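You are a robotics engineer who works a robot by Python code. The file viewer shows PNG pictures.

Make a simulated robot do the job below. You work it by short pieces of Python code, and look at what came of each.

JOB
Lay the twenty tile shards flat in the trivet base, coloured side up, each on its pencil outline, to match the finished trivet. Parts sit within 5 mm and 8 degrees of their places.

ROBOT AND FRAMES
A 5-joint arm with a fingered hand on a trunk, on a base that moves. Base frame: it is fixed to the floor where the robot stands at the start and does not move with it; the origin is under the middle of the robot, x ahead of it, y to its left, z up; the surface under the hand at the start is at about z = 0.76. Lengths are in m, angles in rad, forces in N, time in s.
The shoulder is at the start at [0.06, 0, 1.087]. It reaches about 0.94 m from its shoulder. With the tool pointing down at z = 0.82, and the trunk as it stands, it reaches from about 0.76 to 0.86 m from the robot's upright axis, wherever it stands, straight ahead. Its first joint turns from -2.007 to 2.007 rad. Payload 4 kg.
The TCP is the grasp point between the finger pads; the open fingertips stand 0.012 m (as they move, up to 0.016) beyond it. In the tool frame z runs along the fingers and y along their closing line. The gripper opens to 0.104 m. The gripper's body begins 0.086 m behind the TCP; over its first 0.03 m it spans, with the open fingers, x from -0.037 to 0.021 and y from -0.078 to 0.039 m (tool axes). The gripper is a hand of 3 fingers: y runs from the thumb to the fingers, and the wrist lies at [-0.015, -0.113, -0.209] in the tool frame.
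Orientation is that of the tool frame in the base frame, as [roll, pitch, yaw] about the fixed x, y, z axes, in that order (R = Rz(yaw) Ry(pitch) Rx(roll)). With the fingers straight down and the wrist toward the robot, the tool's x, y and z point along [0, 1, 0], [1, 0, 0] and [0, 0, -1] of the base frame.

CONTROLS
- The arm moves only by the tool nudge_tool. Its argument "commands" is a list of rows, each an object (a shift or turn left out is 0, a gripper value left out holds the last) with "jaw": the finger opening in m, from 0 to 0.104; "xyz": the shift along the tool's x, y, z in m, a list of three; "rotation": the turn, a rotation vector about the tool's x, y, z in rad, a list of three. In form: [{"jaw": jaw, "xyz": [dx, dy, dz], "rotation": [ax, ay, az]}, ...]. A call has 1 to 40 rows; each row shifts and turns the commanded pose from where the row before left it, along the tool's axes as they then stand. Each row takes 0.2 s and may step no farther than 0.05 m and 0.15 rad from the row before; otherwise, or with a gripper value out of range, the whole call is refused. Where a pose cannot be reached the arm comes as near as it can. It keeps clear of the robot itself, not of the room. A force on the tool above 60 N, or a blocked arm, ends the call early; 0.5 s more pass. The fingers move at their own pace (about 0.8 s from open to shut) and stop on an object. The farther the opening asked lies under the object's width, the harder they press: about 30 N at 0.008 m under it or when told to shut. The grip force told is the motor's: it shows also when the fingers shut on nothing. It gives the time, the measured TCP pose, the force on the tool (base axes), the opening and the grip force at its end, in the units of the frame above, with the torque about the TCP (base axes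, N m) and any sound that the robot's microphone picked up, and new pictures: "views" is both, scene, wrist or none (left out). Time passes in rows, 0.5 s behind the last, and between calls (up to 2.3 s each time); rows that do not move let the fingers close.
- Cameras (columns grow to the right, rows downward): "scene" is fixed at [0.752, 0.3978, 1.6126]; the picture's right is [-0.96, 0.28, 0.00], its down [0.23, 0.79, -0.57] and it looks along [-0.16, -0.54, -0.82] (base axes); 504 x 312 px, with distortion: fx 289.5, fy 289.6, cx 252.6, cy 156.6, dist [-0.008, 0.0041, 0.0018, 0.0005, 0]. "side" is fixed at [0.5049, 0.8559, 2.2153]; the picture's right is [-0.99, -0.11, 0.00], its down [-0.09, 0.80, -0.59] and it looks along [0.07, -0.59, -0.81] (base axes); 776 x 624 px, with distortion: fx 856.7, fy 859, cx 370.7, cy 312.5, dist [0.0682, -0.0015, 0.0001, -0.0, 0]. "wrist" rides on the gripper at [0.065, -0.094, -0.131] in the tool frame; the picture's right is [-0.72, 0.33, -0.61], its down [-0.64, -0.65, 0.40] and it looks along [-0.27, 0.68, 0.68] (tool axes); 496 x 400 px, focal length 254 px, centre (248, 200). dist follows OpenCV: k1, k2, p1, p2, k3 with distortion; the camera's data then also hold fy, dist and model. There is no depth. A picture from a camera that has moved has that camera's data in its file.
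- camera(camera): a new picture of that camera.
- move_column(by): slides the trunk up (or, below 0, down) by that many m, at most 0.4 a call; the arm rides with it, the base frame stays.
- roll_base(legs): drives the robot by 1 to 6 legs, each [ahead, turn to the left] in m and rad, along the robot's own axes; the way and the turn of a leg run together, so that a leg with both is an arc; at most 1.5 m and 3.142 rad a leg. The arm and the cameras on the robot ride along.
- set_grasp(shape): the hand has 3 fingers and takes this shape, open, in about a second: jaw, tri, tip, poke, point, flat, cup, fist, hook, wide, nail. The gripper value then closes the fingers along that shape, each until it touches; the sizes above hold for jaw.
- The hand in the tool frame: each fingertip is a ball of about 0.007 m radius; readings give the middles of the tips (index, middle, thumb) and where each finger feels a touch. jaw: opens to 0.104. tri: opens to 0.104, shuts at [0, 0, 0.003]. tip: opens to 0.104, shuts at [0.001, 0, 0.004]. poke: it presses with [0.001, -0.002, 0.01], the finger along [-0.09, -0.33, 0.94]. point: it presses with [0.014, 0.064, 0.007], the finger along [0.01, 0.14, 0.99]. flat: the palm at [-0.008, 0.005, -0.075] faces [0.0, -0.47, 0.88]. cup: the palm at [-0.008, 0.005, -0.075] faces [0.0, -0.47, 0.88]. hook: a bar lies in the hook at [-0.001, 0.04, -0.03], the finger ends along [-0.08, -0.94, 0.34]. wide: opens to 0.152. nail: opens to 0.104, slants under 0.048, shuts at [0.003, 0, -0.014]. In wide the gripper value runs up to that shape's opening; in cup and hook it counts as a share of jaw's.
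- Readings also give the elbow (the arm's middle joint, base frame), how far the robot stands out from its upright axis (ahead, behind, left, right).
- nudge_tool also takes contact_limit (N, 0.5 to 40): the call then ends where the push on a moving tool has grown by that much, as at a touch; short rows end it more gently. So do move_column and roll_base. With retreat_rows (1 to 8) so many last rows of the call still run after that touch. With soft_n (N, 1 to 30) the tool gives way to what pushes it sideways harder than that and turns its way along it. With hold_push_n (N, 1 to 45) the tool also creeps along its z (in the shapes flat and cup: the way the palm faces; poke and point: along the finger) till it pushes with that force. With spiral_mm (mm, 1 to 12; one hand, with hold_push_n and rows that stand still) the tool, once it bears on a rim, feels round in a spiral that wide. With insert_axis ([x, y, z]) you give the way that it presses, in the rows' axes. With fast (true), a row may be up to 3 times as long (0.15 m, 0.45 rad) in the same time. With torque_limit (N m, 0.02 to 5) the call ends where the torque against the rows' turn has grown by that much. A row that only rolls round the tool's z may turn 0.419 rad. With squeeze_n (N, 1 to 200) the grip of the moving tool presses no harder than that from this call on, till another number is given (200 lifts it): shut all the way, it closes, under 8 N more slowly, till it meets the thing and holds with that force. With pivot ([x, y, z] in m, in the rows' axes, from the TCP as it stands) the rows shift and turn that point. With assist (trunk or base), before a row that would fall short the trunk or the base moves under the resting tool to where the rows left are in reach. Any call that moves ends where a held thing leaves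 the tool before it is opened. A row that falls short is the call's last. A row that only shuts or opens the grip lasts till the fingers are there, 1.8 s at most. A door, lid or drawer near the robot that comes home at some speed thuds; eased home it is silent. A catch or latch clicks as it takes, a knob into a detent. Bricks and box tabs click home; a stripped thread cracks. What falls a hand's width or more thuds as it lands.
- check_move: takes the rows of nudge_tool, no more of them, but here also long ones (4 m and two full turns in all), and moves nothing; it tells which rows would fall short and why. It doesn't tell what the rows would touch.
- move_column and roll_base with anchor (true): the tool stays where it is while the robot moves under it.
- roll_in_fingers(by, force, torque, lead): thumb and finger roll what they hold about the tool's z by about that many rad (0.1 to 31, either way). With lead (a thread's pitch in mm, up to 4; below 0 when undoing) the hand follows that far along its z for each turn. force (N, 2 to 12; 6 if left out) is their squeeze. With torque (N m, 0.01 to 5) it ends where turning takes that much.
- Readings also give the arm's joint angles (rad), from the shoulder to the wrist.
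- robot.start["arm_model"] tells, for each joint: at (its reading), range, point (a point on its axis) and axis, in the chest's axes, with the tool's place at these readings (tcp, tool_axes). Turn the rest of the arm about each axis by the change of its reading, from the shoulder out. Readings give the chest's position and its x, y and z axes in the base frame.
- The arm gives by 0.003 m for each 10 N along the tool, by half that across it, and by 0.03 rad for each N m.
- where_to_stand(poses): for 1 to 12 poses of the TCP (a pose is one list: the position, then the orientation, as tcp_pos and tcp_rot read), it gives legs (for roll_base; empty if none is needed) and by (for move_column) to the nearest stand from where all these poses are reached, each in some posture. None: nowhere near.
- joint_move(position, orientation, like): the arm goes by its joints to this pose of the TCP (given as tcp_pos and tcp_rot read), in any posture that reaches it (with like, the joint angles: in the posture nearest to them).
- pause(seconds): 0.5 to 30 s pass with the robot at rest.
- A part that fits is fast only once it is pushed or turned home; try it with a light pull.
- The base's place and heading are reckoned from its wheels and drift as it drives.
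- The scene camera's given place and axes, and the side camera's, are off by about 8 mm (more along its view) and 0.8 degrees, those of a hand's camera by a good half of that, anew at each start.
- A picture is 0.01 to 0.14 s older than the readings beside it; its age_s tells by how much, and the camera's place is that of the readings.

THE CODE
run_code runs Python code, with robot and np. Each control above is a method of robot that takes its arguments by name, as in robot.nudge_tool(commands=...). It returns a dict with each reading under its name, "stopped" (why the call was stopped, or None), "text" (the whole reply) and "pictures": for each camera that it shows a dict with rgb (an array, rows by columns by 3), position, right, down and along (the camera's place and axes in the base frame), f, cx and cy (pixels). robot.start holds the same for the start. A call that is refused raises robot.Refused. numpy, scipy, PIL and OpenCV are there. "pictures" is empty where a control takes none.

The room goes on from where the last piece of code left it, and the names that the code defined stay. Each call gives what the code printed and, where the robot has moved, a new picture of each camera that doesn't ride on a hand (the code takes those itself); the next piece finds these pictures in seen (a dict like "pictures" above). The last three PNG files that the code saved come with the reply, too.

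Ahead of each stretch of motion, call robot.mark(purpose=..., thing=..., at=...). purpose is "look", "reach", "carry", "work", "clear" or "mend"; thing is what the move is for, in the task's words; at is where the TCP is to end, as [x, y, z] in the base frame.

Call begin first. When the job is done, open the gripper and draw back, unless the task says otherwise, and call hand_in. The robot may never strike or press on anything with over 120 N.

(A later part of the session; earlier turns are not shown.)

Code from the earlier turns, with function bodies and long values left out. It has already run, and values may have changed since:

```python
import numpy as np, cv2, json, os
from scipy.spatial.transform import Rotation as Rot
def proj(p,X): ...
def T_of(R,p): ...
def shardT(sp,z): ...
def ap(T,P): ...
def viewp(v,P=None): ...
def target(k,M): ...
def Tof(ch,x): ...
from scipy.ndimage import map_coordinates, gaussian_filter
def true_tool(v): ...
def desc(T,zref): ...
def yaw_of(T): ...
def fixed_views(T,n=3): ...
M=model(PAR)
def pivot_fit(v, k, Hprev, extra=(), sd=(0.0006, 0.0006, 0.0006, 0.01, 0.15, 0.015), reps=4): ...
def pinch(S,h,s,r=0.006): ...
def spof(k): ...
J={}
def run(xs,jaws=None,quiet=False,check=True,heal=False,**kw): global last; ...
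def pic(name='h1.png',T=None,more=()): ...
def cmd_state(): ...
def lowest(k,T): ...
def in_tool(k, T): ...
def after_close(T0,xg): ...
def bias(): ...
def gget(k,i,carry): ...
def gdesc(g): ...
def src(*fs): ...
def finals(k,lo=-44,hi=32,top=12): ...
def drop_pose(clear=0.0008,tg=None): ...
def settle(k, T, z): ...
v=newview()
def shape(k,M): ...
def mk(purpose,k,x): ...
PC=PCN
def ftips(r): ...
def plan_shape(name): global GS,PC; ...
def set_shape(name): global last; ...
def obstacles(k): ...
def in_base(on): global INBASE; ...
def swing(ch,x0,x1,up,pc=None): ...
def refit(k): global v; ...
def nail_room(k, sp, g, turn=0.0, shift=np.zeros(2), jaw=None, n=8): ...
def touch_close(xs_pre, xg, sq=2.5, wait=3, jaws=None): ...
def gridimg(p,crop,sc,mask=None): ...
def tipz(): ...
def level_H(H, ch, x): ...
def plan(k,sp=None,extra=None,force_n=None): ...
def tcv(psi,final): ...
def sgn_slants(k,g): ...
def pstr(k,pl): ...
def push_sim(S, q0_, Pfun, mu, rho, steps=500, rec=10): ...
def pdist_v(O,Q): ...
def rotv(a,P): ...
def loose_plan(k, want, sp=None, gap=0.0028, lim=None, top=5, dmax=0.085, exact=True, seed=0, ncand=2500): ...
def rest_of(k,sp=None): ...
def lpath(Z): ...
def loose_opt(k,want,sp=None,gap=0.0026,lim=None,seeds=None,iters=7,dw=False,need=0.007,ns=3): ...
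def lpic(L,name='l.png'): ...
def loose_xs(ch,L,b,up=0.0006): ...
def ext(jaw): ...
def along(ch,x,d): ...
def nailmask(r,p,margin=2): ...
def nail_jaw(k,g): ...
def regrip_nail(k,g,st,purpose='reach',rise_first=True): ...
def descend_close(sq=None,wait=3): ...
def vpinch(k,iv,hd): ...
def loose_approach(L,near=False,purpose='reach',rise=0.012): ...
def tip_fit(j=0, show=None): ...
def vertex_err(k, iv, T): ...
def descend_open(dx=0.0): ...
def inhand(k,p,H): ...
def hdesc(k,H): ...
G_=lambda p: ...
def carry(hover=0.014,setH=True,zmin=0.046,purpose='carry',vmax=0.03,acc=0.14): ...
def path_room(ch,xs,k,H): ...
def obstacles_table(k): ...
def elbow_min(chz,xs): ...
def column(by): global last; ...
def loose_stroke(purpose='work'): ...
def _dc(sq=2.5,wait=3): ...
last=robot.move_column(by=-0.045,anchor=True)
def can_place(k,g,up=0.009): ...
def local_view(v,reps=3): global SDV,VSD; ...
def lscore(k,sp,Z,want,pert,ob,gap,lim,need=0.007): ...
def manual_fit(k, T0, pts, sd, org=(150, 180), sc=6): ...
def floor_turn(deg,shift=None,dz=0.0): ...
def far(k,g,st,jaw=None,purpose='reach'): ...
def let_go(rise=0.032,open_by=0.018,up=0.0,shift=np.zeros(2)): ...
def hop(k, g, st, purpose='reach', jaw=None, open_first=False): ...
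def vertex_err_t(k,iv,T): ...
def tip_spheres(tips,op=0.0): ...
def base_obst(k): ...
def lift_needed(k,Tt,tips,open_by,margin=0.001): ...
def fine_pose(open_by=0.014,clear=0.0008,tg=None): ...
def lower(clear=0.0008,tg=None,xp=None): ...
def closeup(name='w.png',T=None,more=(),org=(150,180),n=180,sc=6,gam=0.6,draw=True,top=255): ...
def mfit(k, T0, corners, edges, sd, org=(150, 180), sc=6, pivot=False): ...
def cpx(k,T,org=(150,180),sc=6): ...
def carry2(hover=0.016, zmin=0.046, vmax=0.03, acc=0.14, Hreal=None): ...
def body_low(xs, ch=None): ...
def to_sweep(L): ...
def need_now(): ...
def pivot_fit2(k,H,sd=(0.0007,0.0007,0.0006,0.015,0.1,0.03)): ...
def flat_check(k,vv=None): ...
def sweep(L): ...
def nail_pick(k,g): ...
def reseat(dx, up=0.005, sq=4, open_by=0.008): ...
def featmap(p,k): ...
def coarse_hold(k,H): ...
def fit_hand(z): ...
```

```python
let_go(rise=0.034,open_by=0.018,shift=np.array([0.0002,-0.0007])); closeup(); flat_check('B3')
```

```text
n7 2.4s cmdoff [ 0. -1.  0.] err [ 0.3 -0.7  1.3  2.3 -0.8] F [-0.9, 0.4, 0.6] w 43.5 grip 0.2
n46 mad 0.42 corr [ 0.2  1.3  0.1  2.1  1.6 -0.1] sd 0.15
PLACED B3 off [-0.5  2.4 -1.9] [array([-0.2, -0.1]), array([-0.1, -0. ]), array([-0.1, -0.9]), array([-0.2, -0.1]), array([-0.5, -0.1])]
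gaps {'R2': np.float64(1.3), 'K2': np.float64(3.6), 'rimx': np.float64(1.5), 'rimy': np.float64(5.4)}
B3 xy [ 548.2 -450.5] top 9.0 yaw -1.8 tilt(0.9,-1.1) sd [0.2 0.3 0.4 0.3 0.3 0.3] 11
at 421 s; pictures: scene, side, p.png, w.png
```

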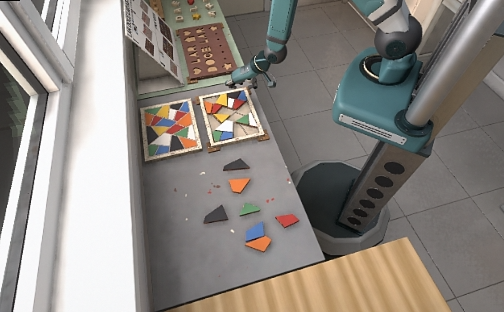

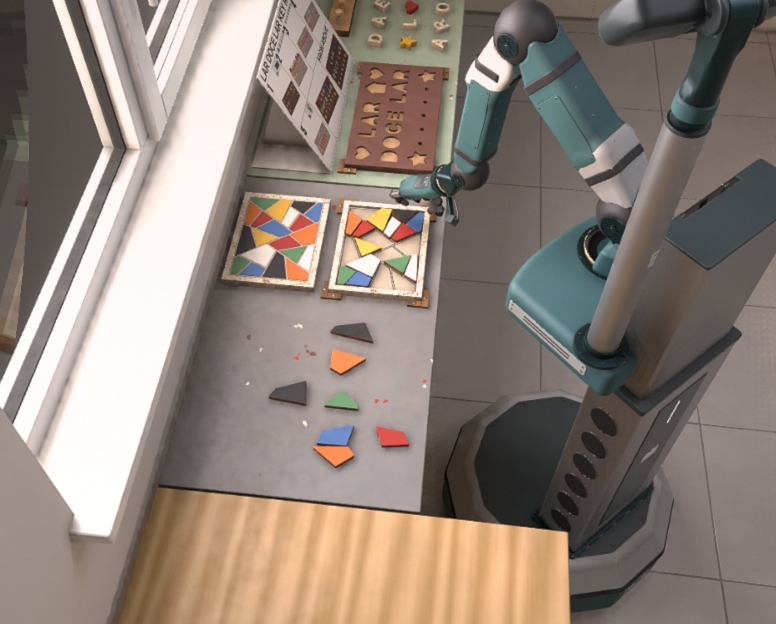

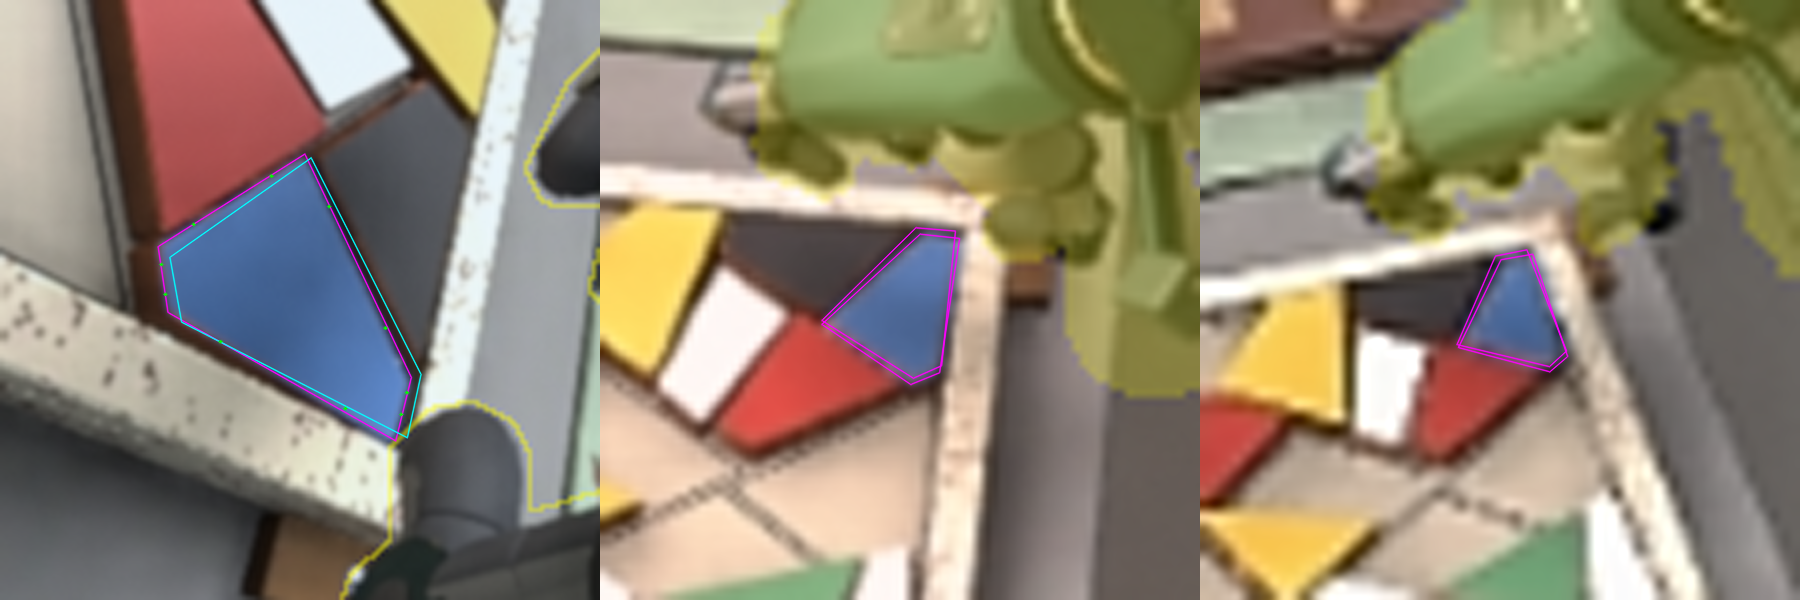

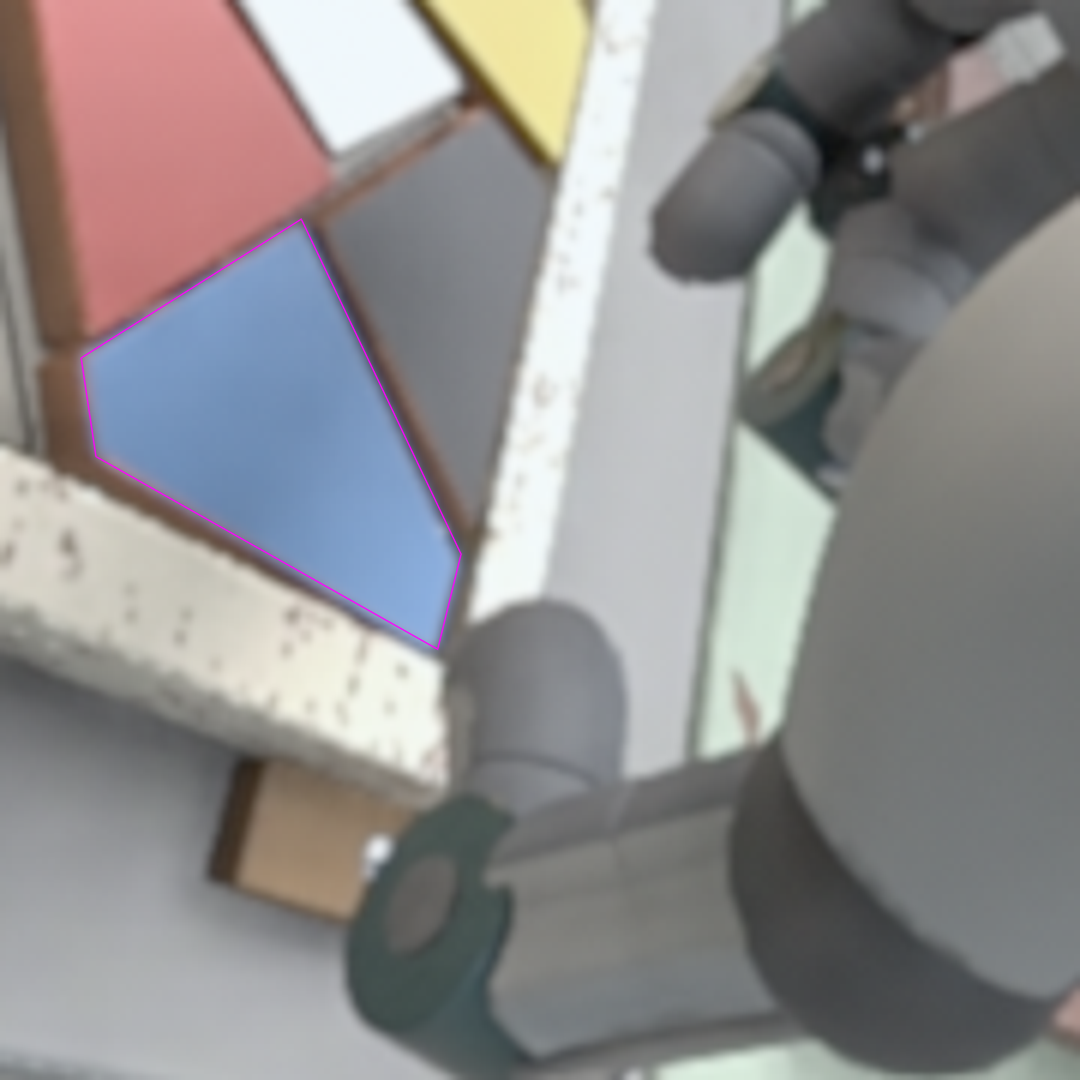

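```python
plan_shape('tip'); k='K3'; finals(k); print(spof(k),rest_of(k))
LGOAL=lambda E:np.maximum(0,0.775-E[:,0])*300
LL=loose_opt(k,rest_of(k),ns=3,iters=7,need=0.009,lim=(-44,45)); LGOAL=None; lpic(LL); plan_shape('nail')
```

```text
i340 psi -26 slant [-7. 27.] w 57 off -2.5 corner 0.0 V rob 29 [['W1'], ['O3', 'rim']]
  i174 psi 2 slant [30.  1.] w 40 off 0.1 corner 21.8 rob 30 [['W1'], ['O3']]
  i175 psi 4 slant [27. -2.] w 40 off 0.1 corner 22.8 rob 27 [['B1', 'W1'], ['O3']]
  i176 psi 6 slant [25. -4.] w 39 off 0.0 corner 23.8 rob 25 [['B1', 'W1'], ['O3']]
  i177 psi 8 slant [22. -7.] w 39 off 0.0 corner 24.8 rob 22 [['B1', 'W1'], ['O3']]
  i178 psi 10 slant [20. -9.] w 39 off 0.0 corner 25.8 rob 20 [['B1', 'W1'], ['O3']]
  i179 psi 12 slant [ 17. -12.] w 39 off 0.0 corner 26.7 rob 17 [['B1', 'W1'], ['O3']]
  i0 psi 14 slant [-14.  14.] w 39 off -0.0 corner 27.6 rob 14 [['B1', 'W1'], ['O3']]
  i1 psi 16 slant [-17.  12.] w 39 off -0.0 corner 26.7 rob 17 [['B1', 'W1'], ['O3']]
  i2 psi 18 slant [-20.   9.] w 39 off -0.0 corner 25.8 rob 20 [['B1', 'W1'], ['O3']]
  i3 psi 20 slant [-22.   7.] w 39 off -0.0 corner 24.8 rob 22 [['B1', 'W1'], ['O3']]
  i4 psi 22 slant [-25.   4.] w 39 off -0.1 corner 23.8 rob 25 [['B1', 'W1'], ['O3']]
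  i5 psi 24 slant [-27.   2.] w 40 off -0.1 corner 22.8 rob 27 [['B1', 'W1'], ['O3']]
  i6 psi 26 slant [-30.  -1.] w 40 off -0.1 corner 21.7 rob 30 [['B1', 'W1'], ['O3']]
[0.75315388 0.01173912 1.7166902 ] -65.976628472769
  sc 8.4 psi0 40 hand turn -73 w 57 -> got -63 (-65..-62) shift [-8.  7.] room 19.2 corner 3.6
  sc 9.1 psi0 38 hand turn -72 w 59 -> got -66 (-68..-63) shift [-9. -1.] room 17.9 corner 3.7
  sc 9.1 psi0 41 hand turn -73 w 52 -> got -66 (-69..-63) shift [-10.  -4.] room 19.6 corner 4.0
BEST sc 12.5 psi 43>-33 w 55+0 push [ 8. 10.] -> got -67 sd 1.0 (-68..-64) shift [ 5. 12.] room 28.1 corner 3.5 gap 2.7
at 421 s; pictures: l.png
```

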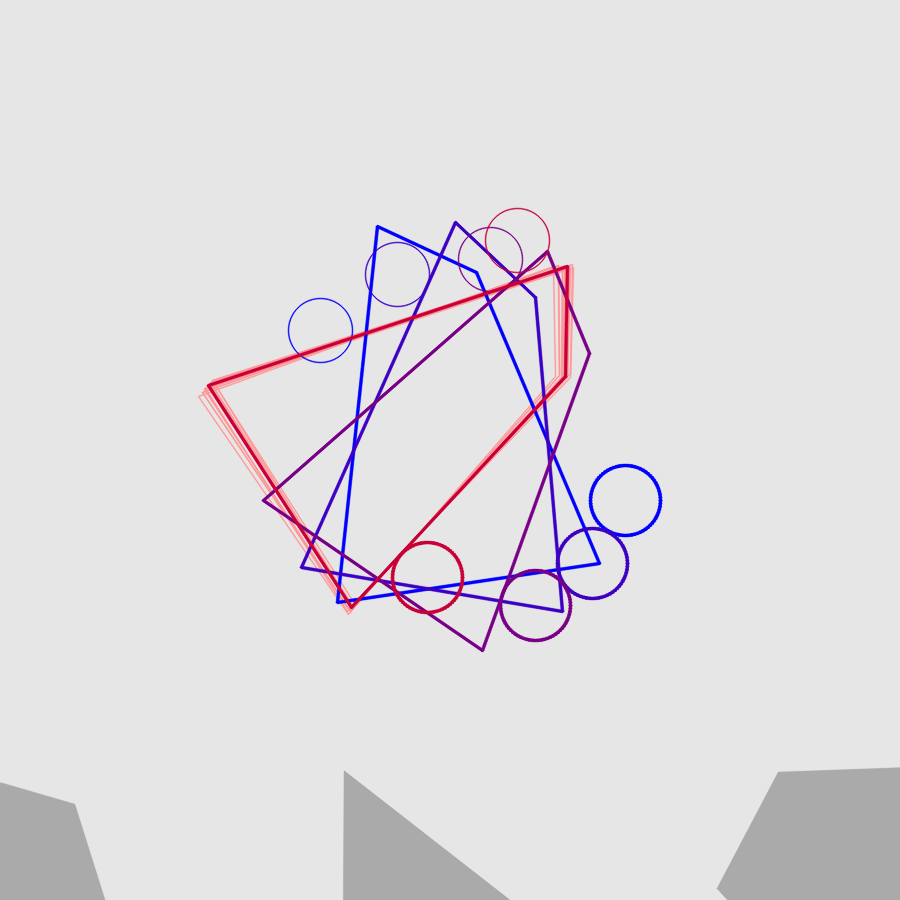

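```python
to_sweep(LL); fv=pic('p.png'); closeup(top=200,gam=0.7)
```

```text
shape tip 0.9s w 98 None
  n14 4.7s cmdoff [ 0. -0.  0.] err [-1.1 -1.3 -0.3  5.6 -1.1] F [0.2, 0.5, 0.7] w 54.6 grip 0.1
n7 mad 0.06 corr [-0.4  0.3  1.4  3.6 -0.3 -4.9] sd 0.34 cmd-seen [-0.7  1.4  1.  -5.6  9.6] shard moved [0.7 0.6 0.9] [array([ 0.4, -0.6]), array([-0.4,  0. ]), array([0.1, 0.1]), array([-0.3, -0. ])]
at 427 s; pictures: scene, side, p.png, w.png
```

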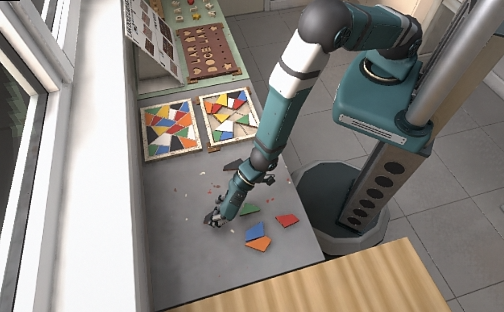

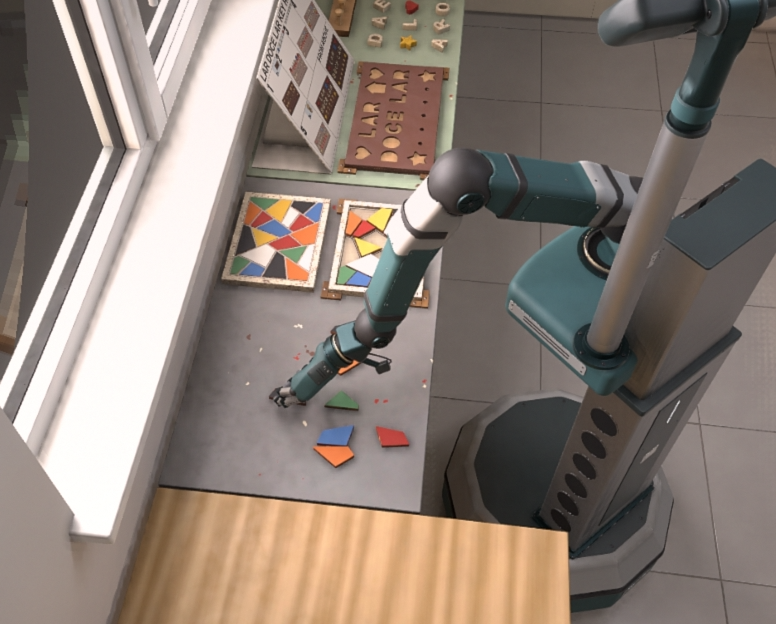

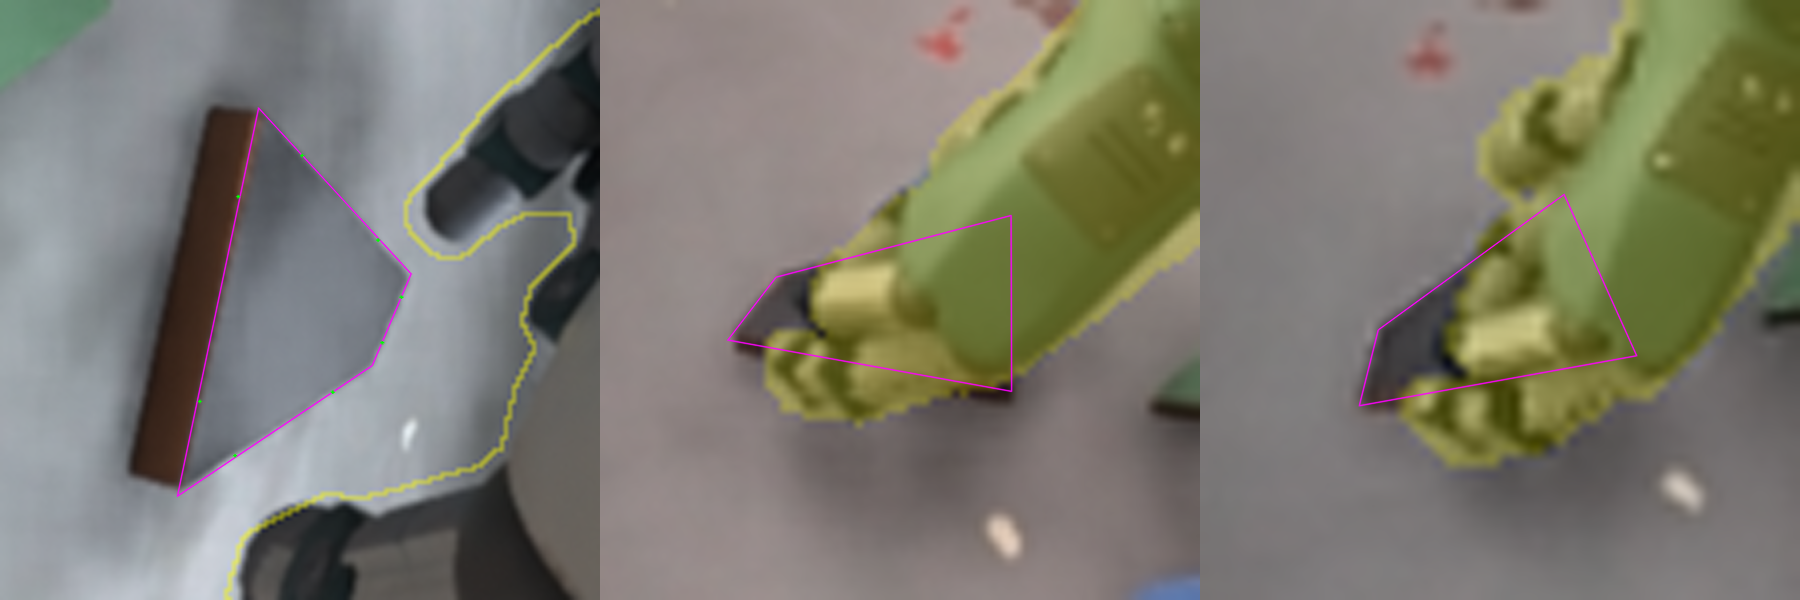

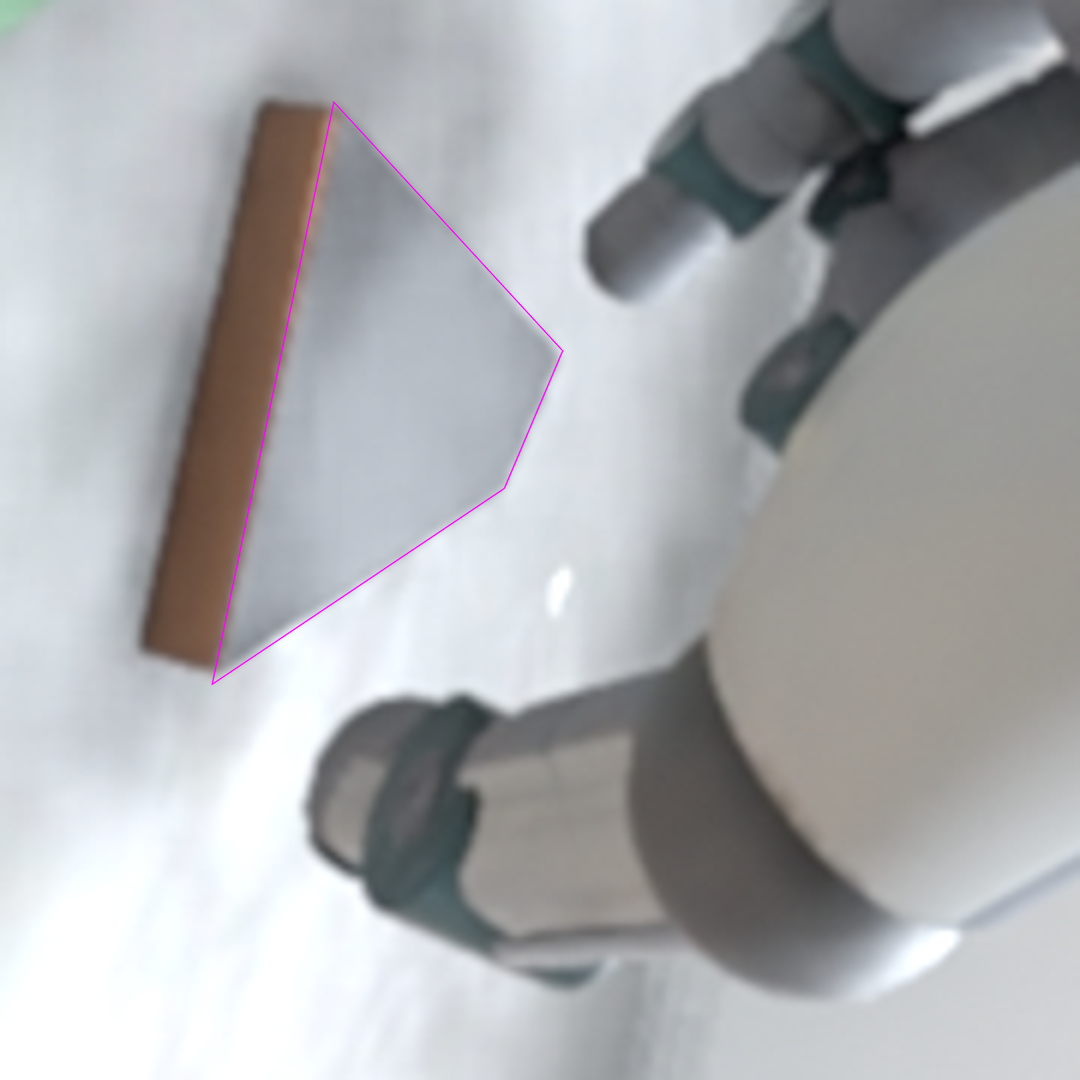

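```python
loose_stroke(); fv=pic('p.png'); closeup(top=200,gam=0.7)
```

```text
n19 4.1s cmdoff [ 0. -0.  0.] err [ 0.5  0.  -0.6  2.   4.5] F [-0.2, -0.1, 1.2] w 54.2 grip 0.0
no landmarks balls [8.6 9.7] cmd-seen [ 1.1 -0.9  0.4 -4.5 -2.8]
expect xy [759.   23.8] top 8.0 yaw 32.7 tilt(0.0,0.0)
found  xy [760.5  22.9] top 8.0 yaw 30.3 tilt(0.0,0.0) [array([-0.3,  0.1]), array([0. , 0.1]), array([ 0.1, -0.2])]
rest 2.9
at 431 s; pictures: scene, side, p.png, w.png
```

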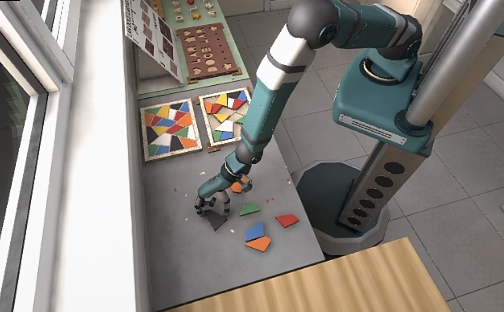

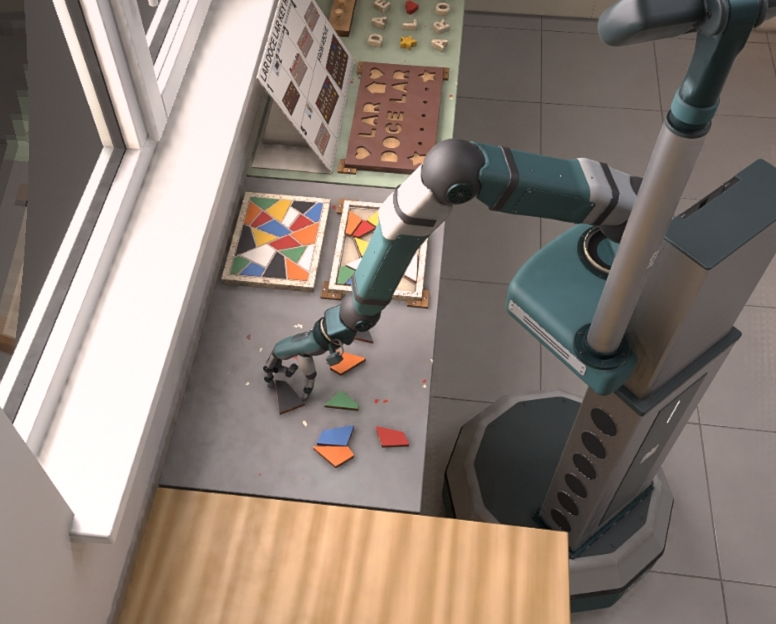

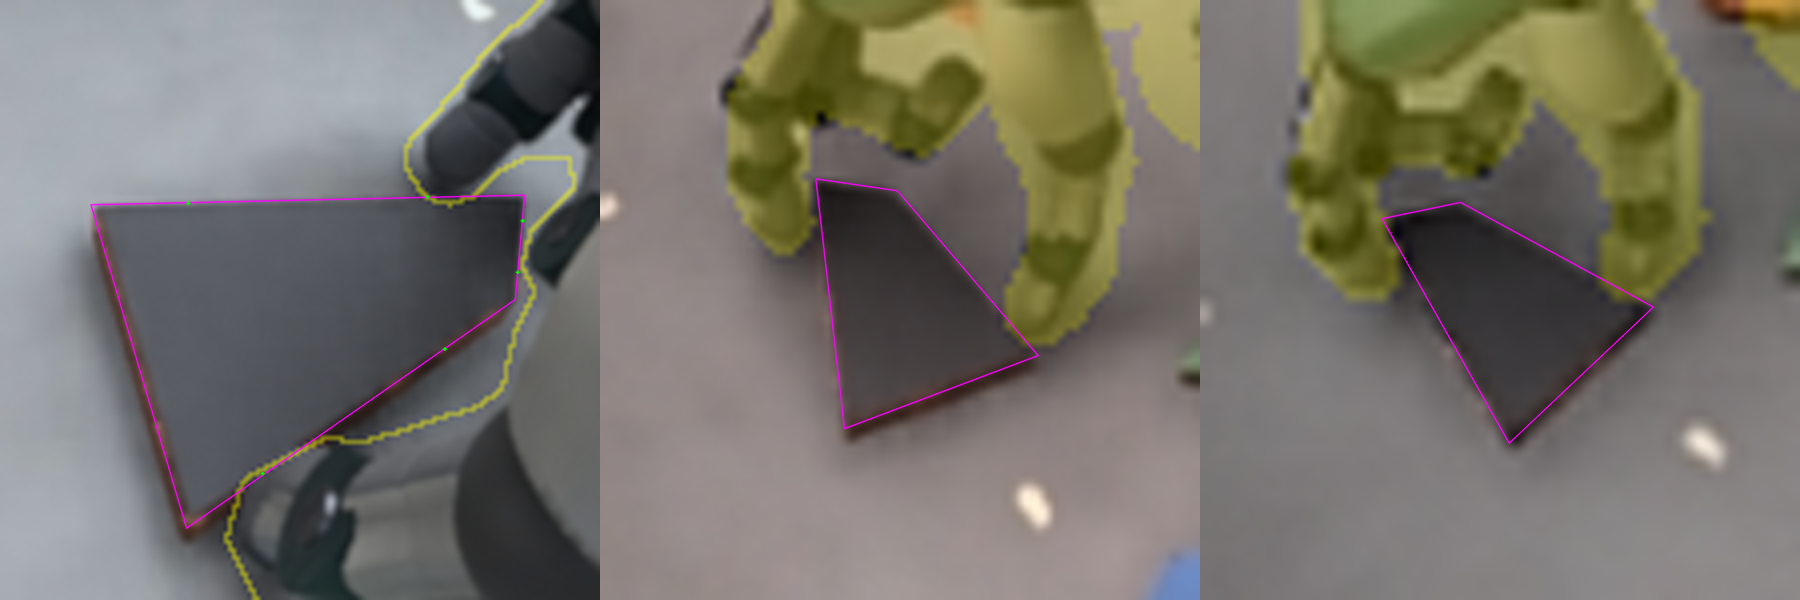

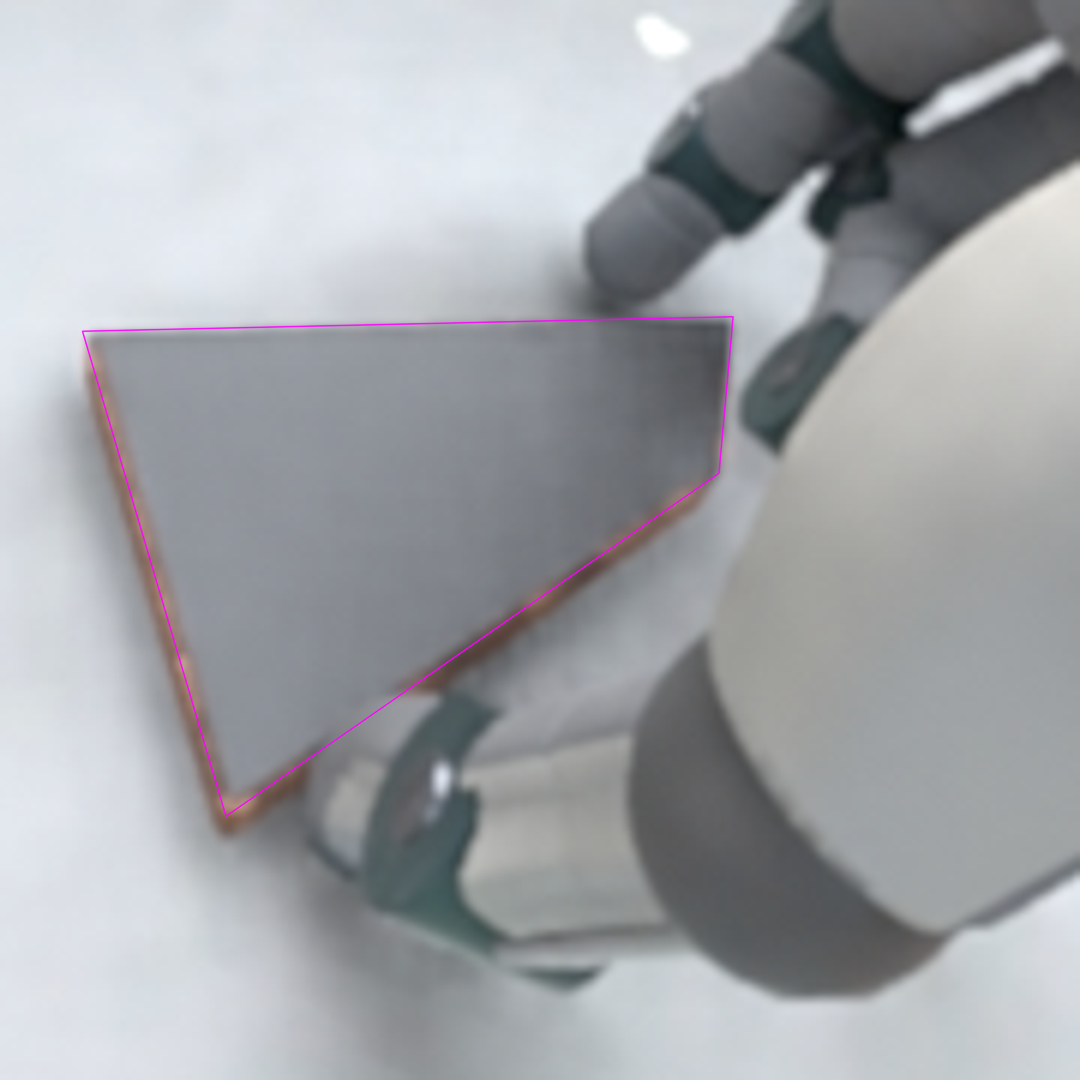

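```python
def shifted(k,g,dx,dh=0.0):
    h=g['h']+np.radians(dh); q=pinch(shape(k,M),h,g['mid']@[-np.sin(h),np.cos(h)]+dx); q['rob']=np.degrees(np.abs(q['ob']).max()); q['nv']=sum(q['vert']); return q
g=shifted('K3',gget('K3',1,True),0.0013); print(gdesc(g))
nail_pick('K3',g); fv=pic('p.png'); closeup(top=200,gam=0.7)
```

```text
slant [-17.  12.] w 39 off 1.3 corner 25.3
regrip slant [-17.  12.] w 39 off 1.3 corner 25.3 jaw 47 psi 13 nail room 38.1
  n2 0.8s cmdoff [ 0.  0. -0.] err [-0.6 -1.  -0.3  2.9  2.1] F [-0.3, -0.7, 0.6] w 54.2 grip 0.2
  shape nail 0.9s w 98 None
  n9 2.2s cmdoff [ 0. -0. -0.] err [ 0.8 -0.1  1.1  1.9  3. ] F [0.5, 0.6, 0.2] w 47.3 grip 0.1
n7 mad 0.11 corr [ 0.5 -0.1  1.2  0.3 -0.7 -2.4] sd 0.31 cmd-seen [-0.8  0.3  0.7 -1.7  2.9] shard moved [ 1.5 -0.4  0.7] [array([ 0.1, -0.2]), array([ 0. , -0.1]), array([-0.1,  0.1])]
at 435 s; pictures: scene, side, p.png, w.png
```

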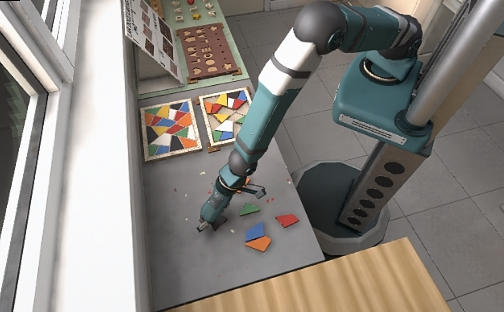

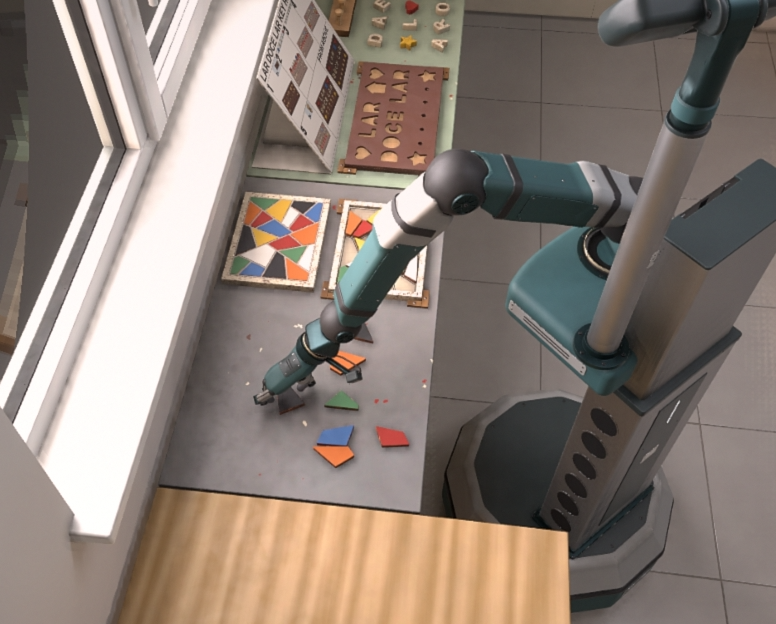

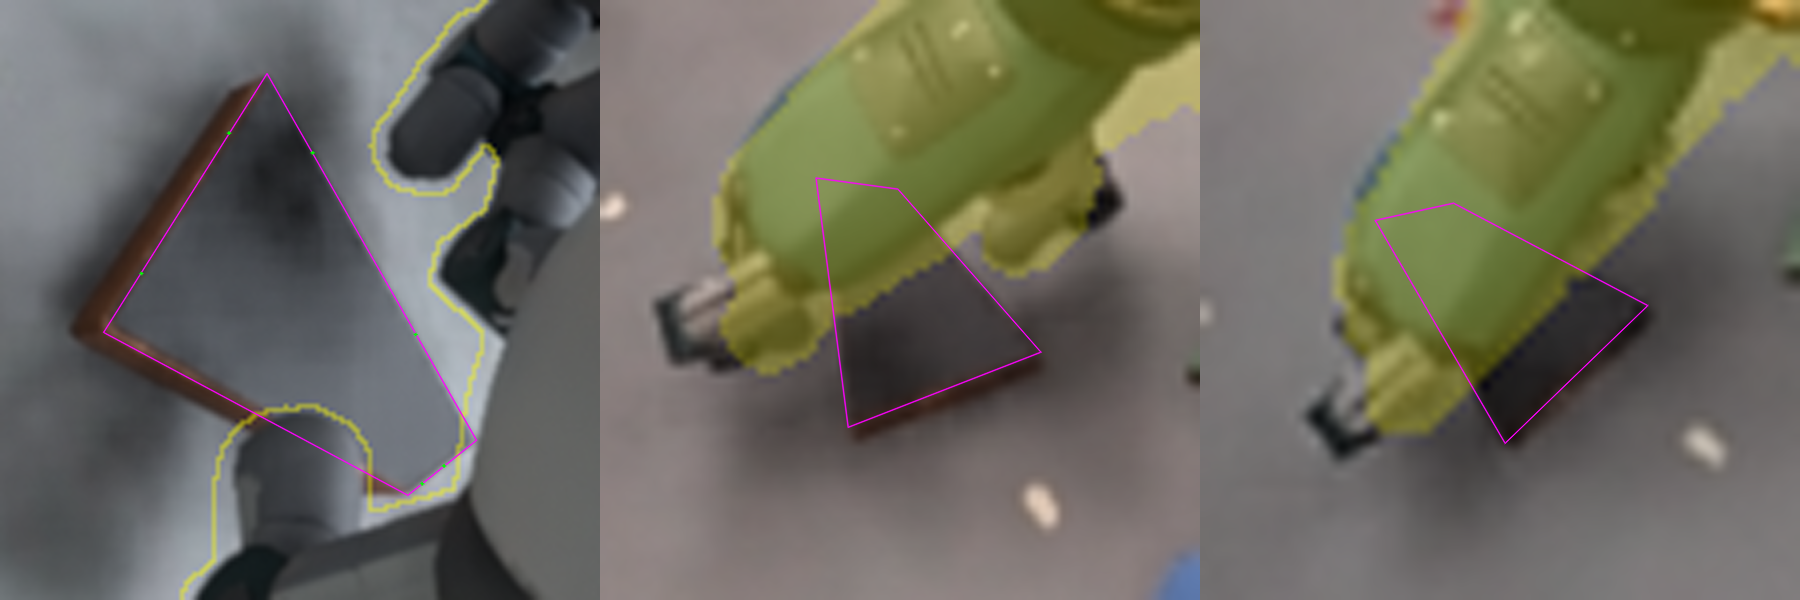

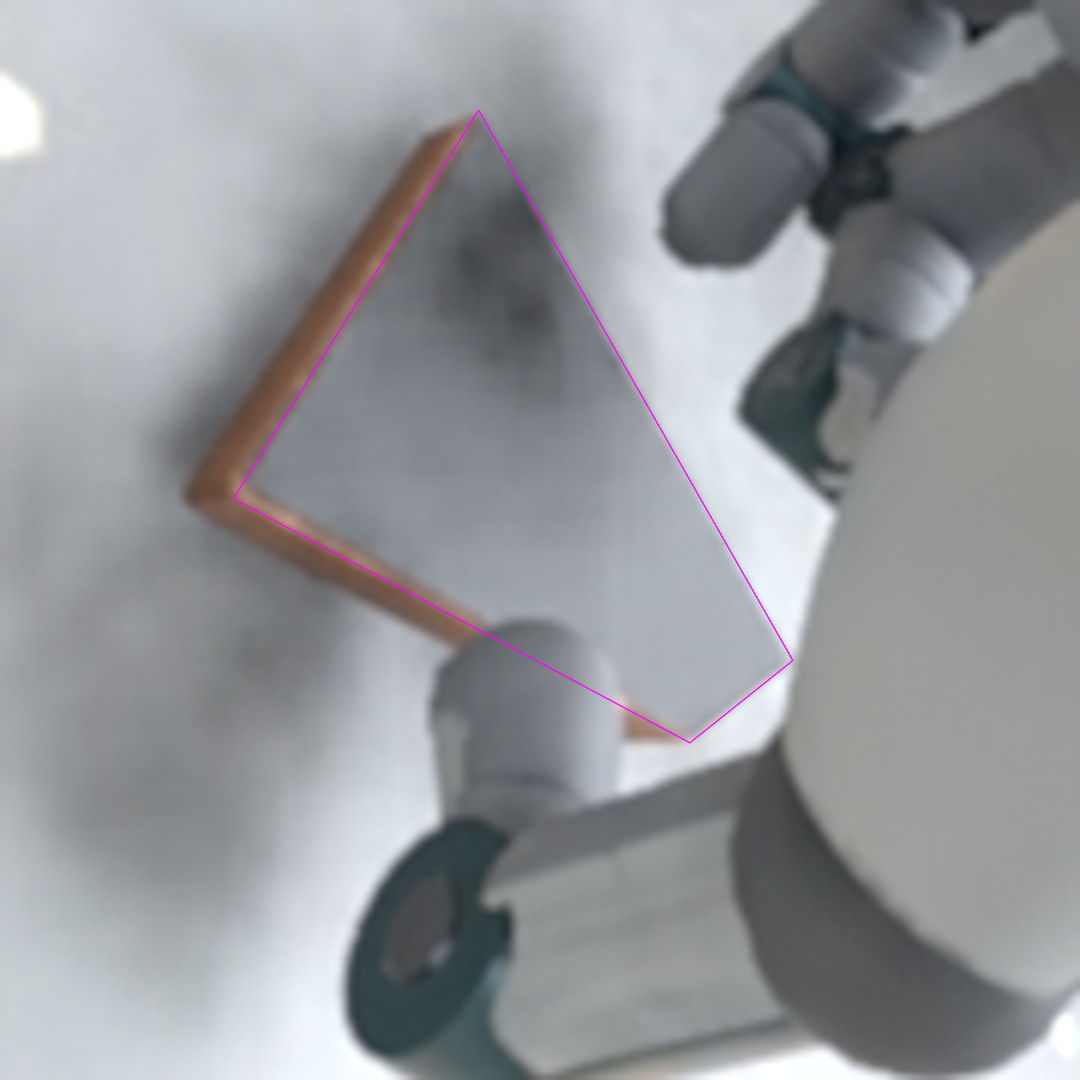

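```python
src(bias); descend_close(); print('need',need_now(),last['fingertips']); fv=pic('p.png'); closeup(top=200,gam=0.7)
```

```text
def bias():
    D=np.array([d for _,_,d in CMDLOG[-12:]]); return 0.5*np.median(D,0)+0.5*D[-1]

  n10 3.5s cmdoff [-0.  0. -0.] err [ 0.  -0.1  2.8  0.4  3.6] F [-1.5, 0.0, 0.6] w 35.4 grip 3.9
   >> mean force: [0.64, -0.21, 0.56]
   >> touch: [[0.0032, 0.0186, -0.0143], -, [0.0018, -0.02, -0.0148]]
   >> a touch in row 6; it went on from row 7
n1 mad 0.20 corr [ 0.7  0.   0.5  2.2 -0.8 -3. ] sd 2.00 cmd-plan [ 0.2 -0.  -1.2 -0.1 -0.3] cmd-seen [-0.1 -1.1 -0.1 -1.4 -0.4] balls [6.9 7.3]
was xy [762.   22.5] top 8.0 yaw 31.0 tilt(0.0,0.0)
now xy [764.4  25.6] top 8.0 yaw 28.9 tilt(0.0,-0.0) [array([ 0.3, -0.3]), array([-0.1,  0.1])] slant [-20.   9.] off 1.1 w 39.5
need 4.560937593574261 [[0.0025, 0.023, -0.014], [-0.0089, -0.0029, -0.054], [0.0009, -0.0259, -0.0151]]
at 439 s; pictures: scene, side, p.png, w.png
```

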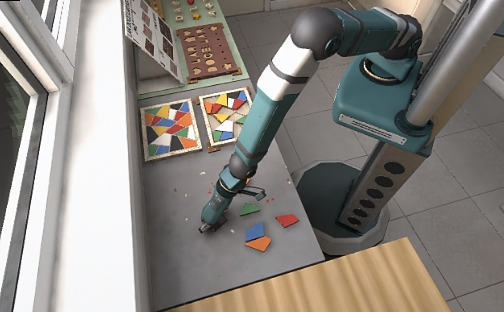

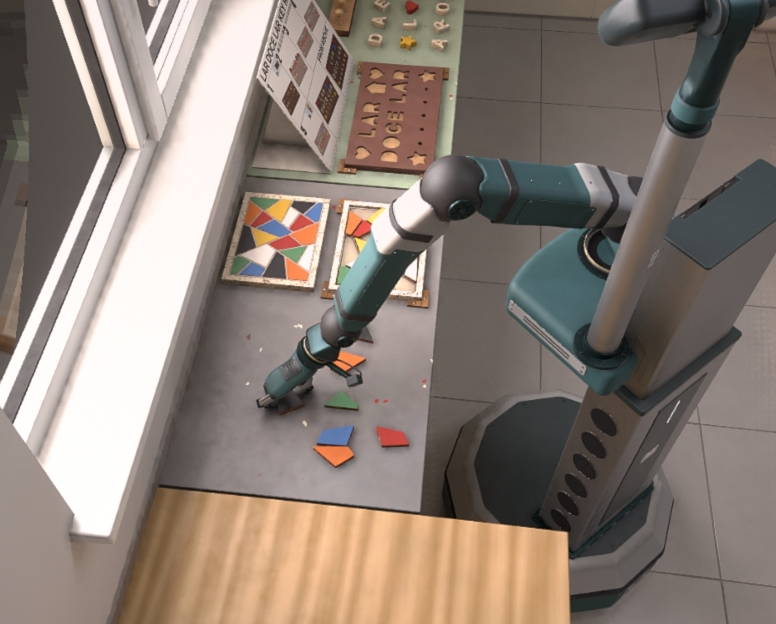

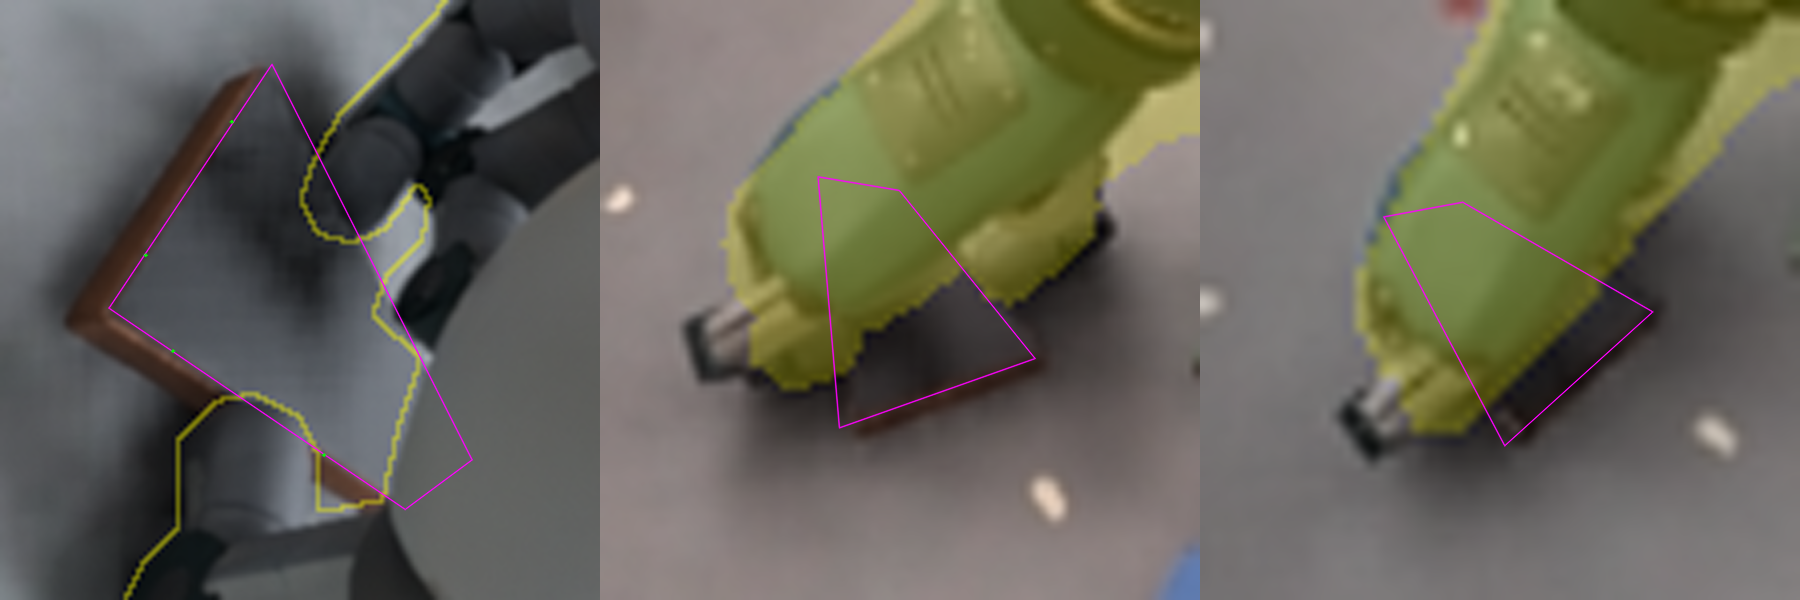

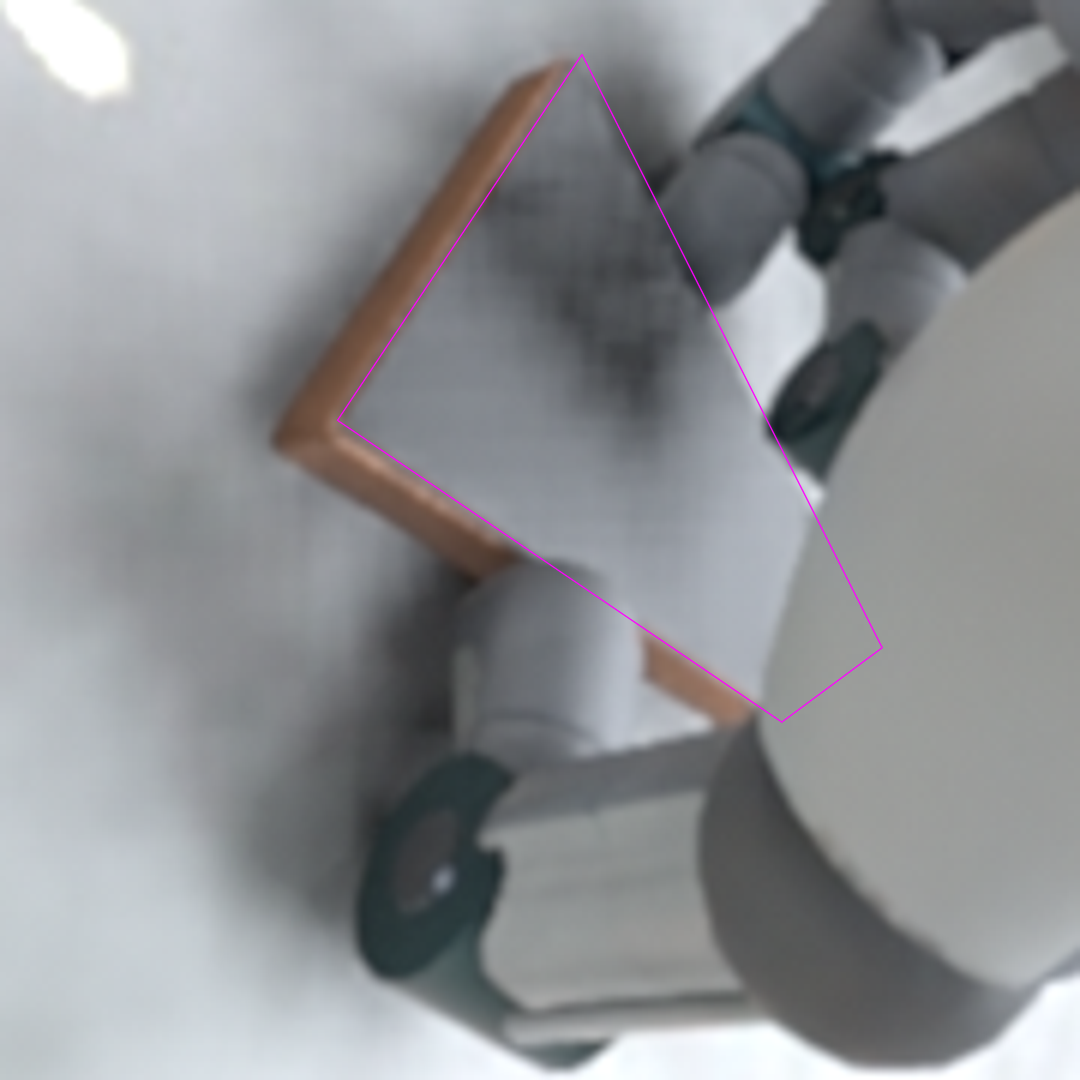

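```python
print(cpx('K3',J['T']))
U=cpx('K3',J['T']); near=lambda u:int(np.linalg.norm(U-u,axis=1).argmin())
ia,ib=near((570,57)),near((330,428)); n_e=len(U); print(ia,ib)
cs={ia:(573,55),ib:(329,428)}; es=[(ib,(515,548)),(ib,(745,707)),((ia-1)%n_e,(660,200)),((ia-1)%n_e,(735,350)),((ia-1)%n_e,(814,503))]
T=mfit('K3',J['T'],cs,es,[0.005,0.005,1e-5,1e-4,1e-4,0.1]); print(desc(T,M['zt']),in_tool('K3',T)); J['T']=T; J['ms']=[]; print('need',need_now()); fv=pic('p.png'); closeup(top=200,gam=0.7)
```

```text
[[582.  54.]
 [337. 420.]
 [781. 722.]
 [882. 647.]]
0 1
manual [ 0.6 -0.   0.7 -0.1  0.1  1.1  1.3  1.   1.1]
xy [763.9  25.5] top 8.0 yaw 29.4 tilt(-0.0,-0.0) slant [-19.  10.] off 1.0 w 39.4
need 4.045949313718886
at 439 s; pictures: p.png, w.png
```

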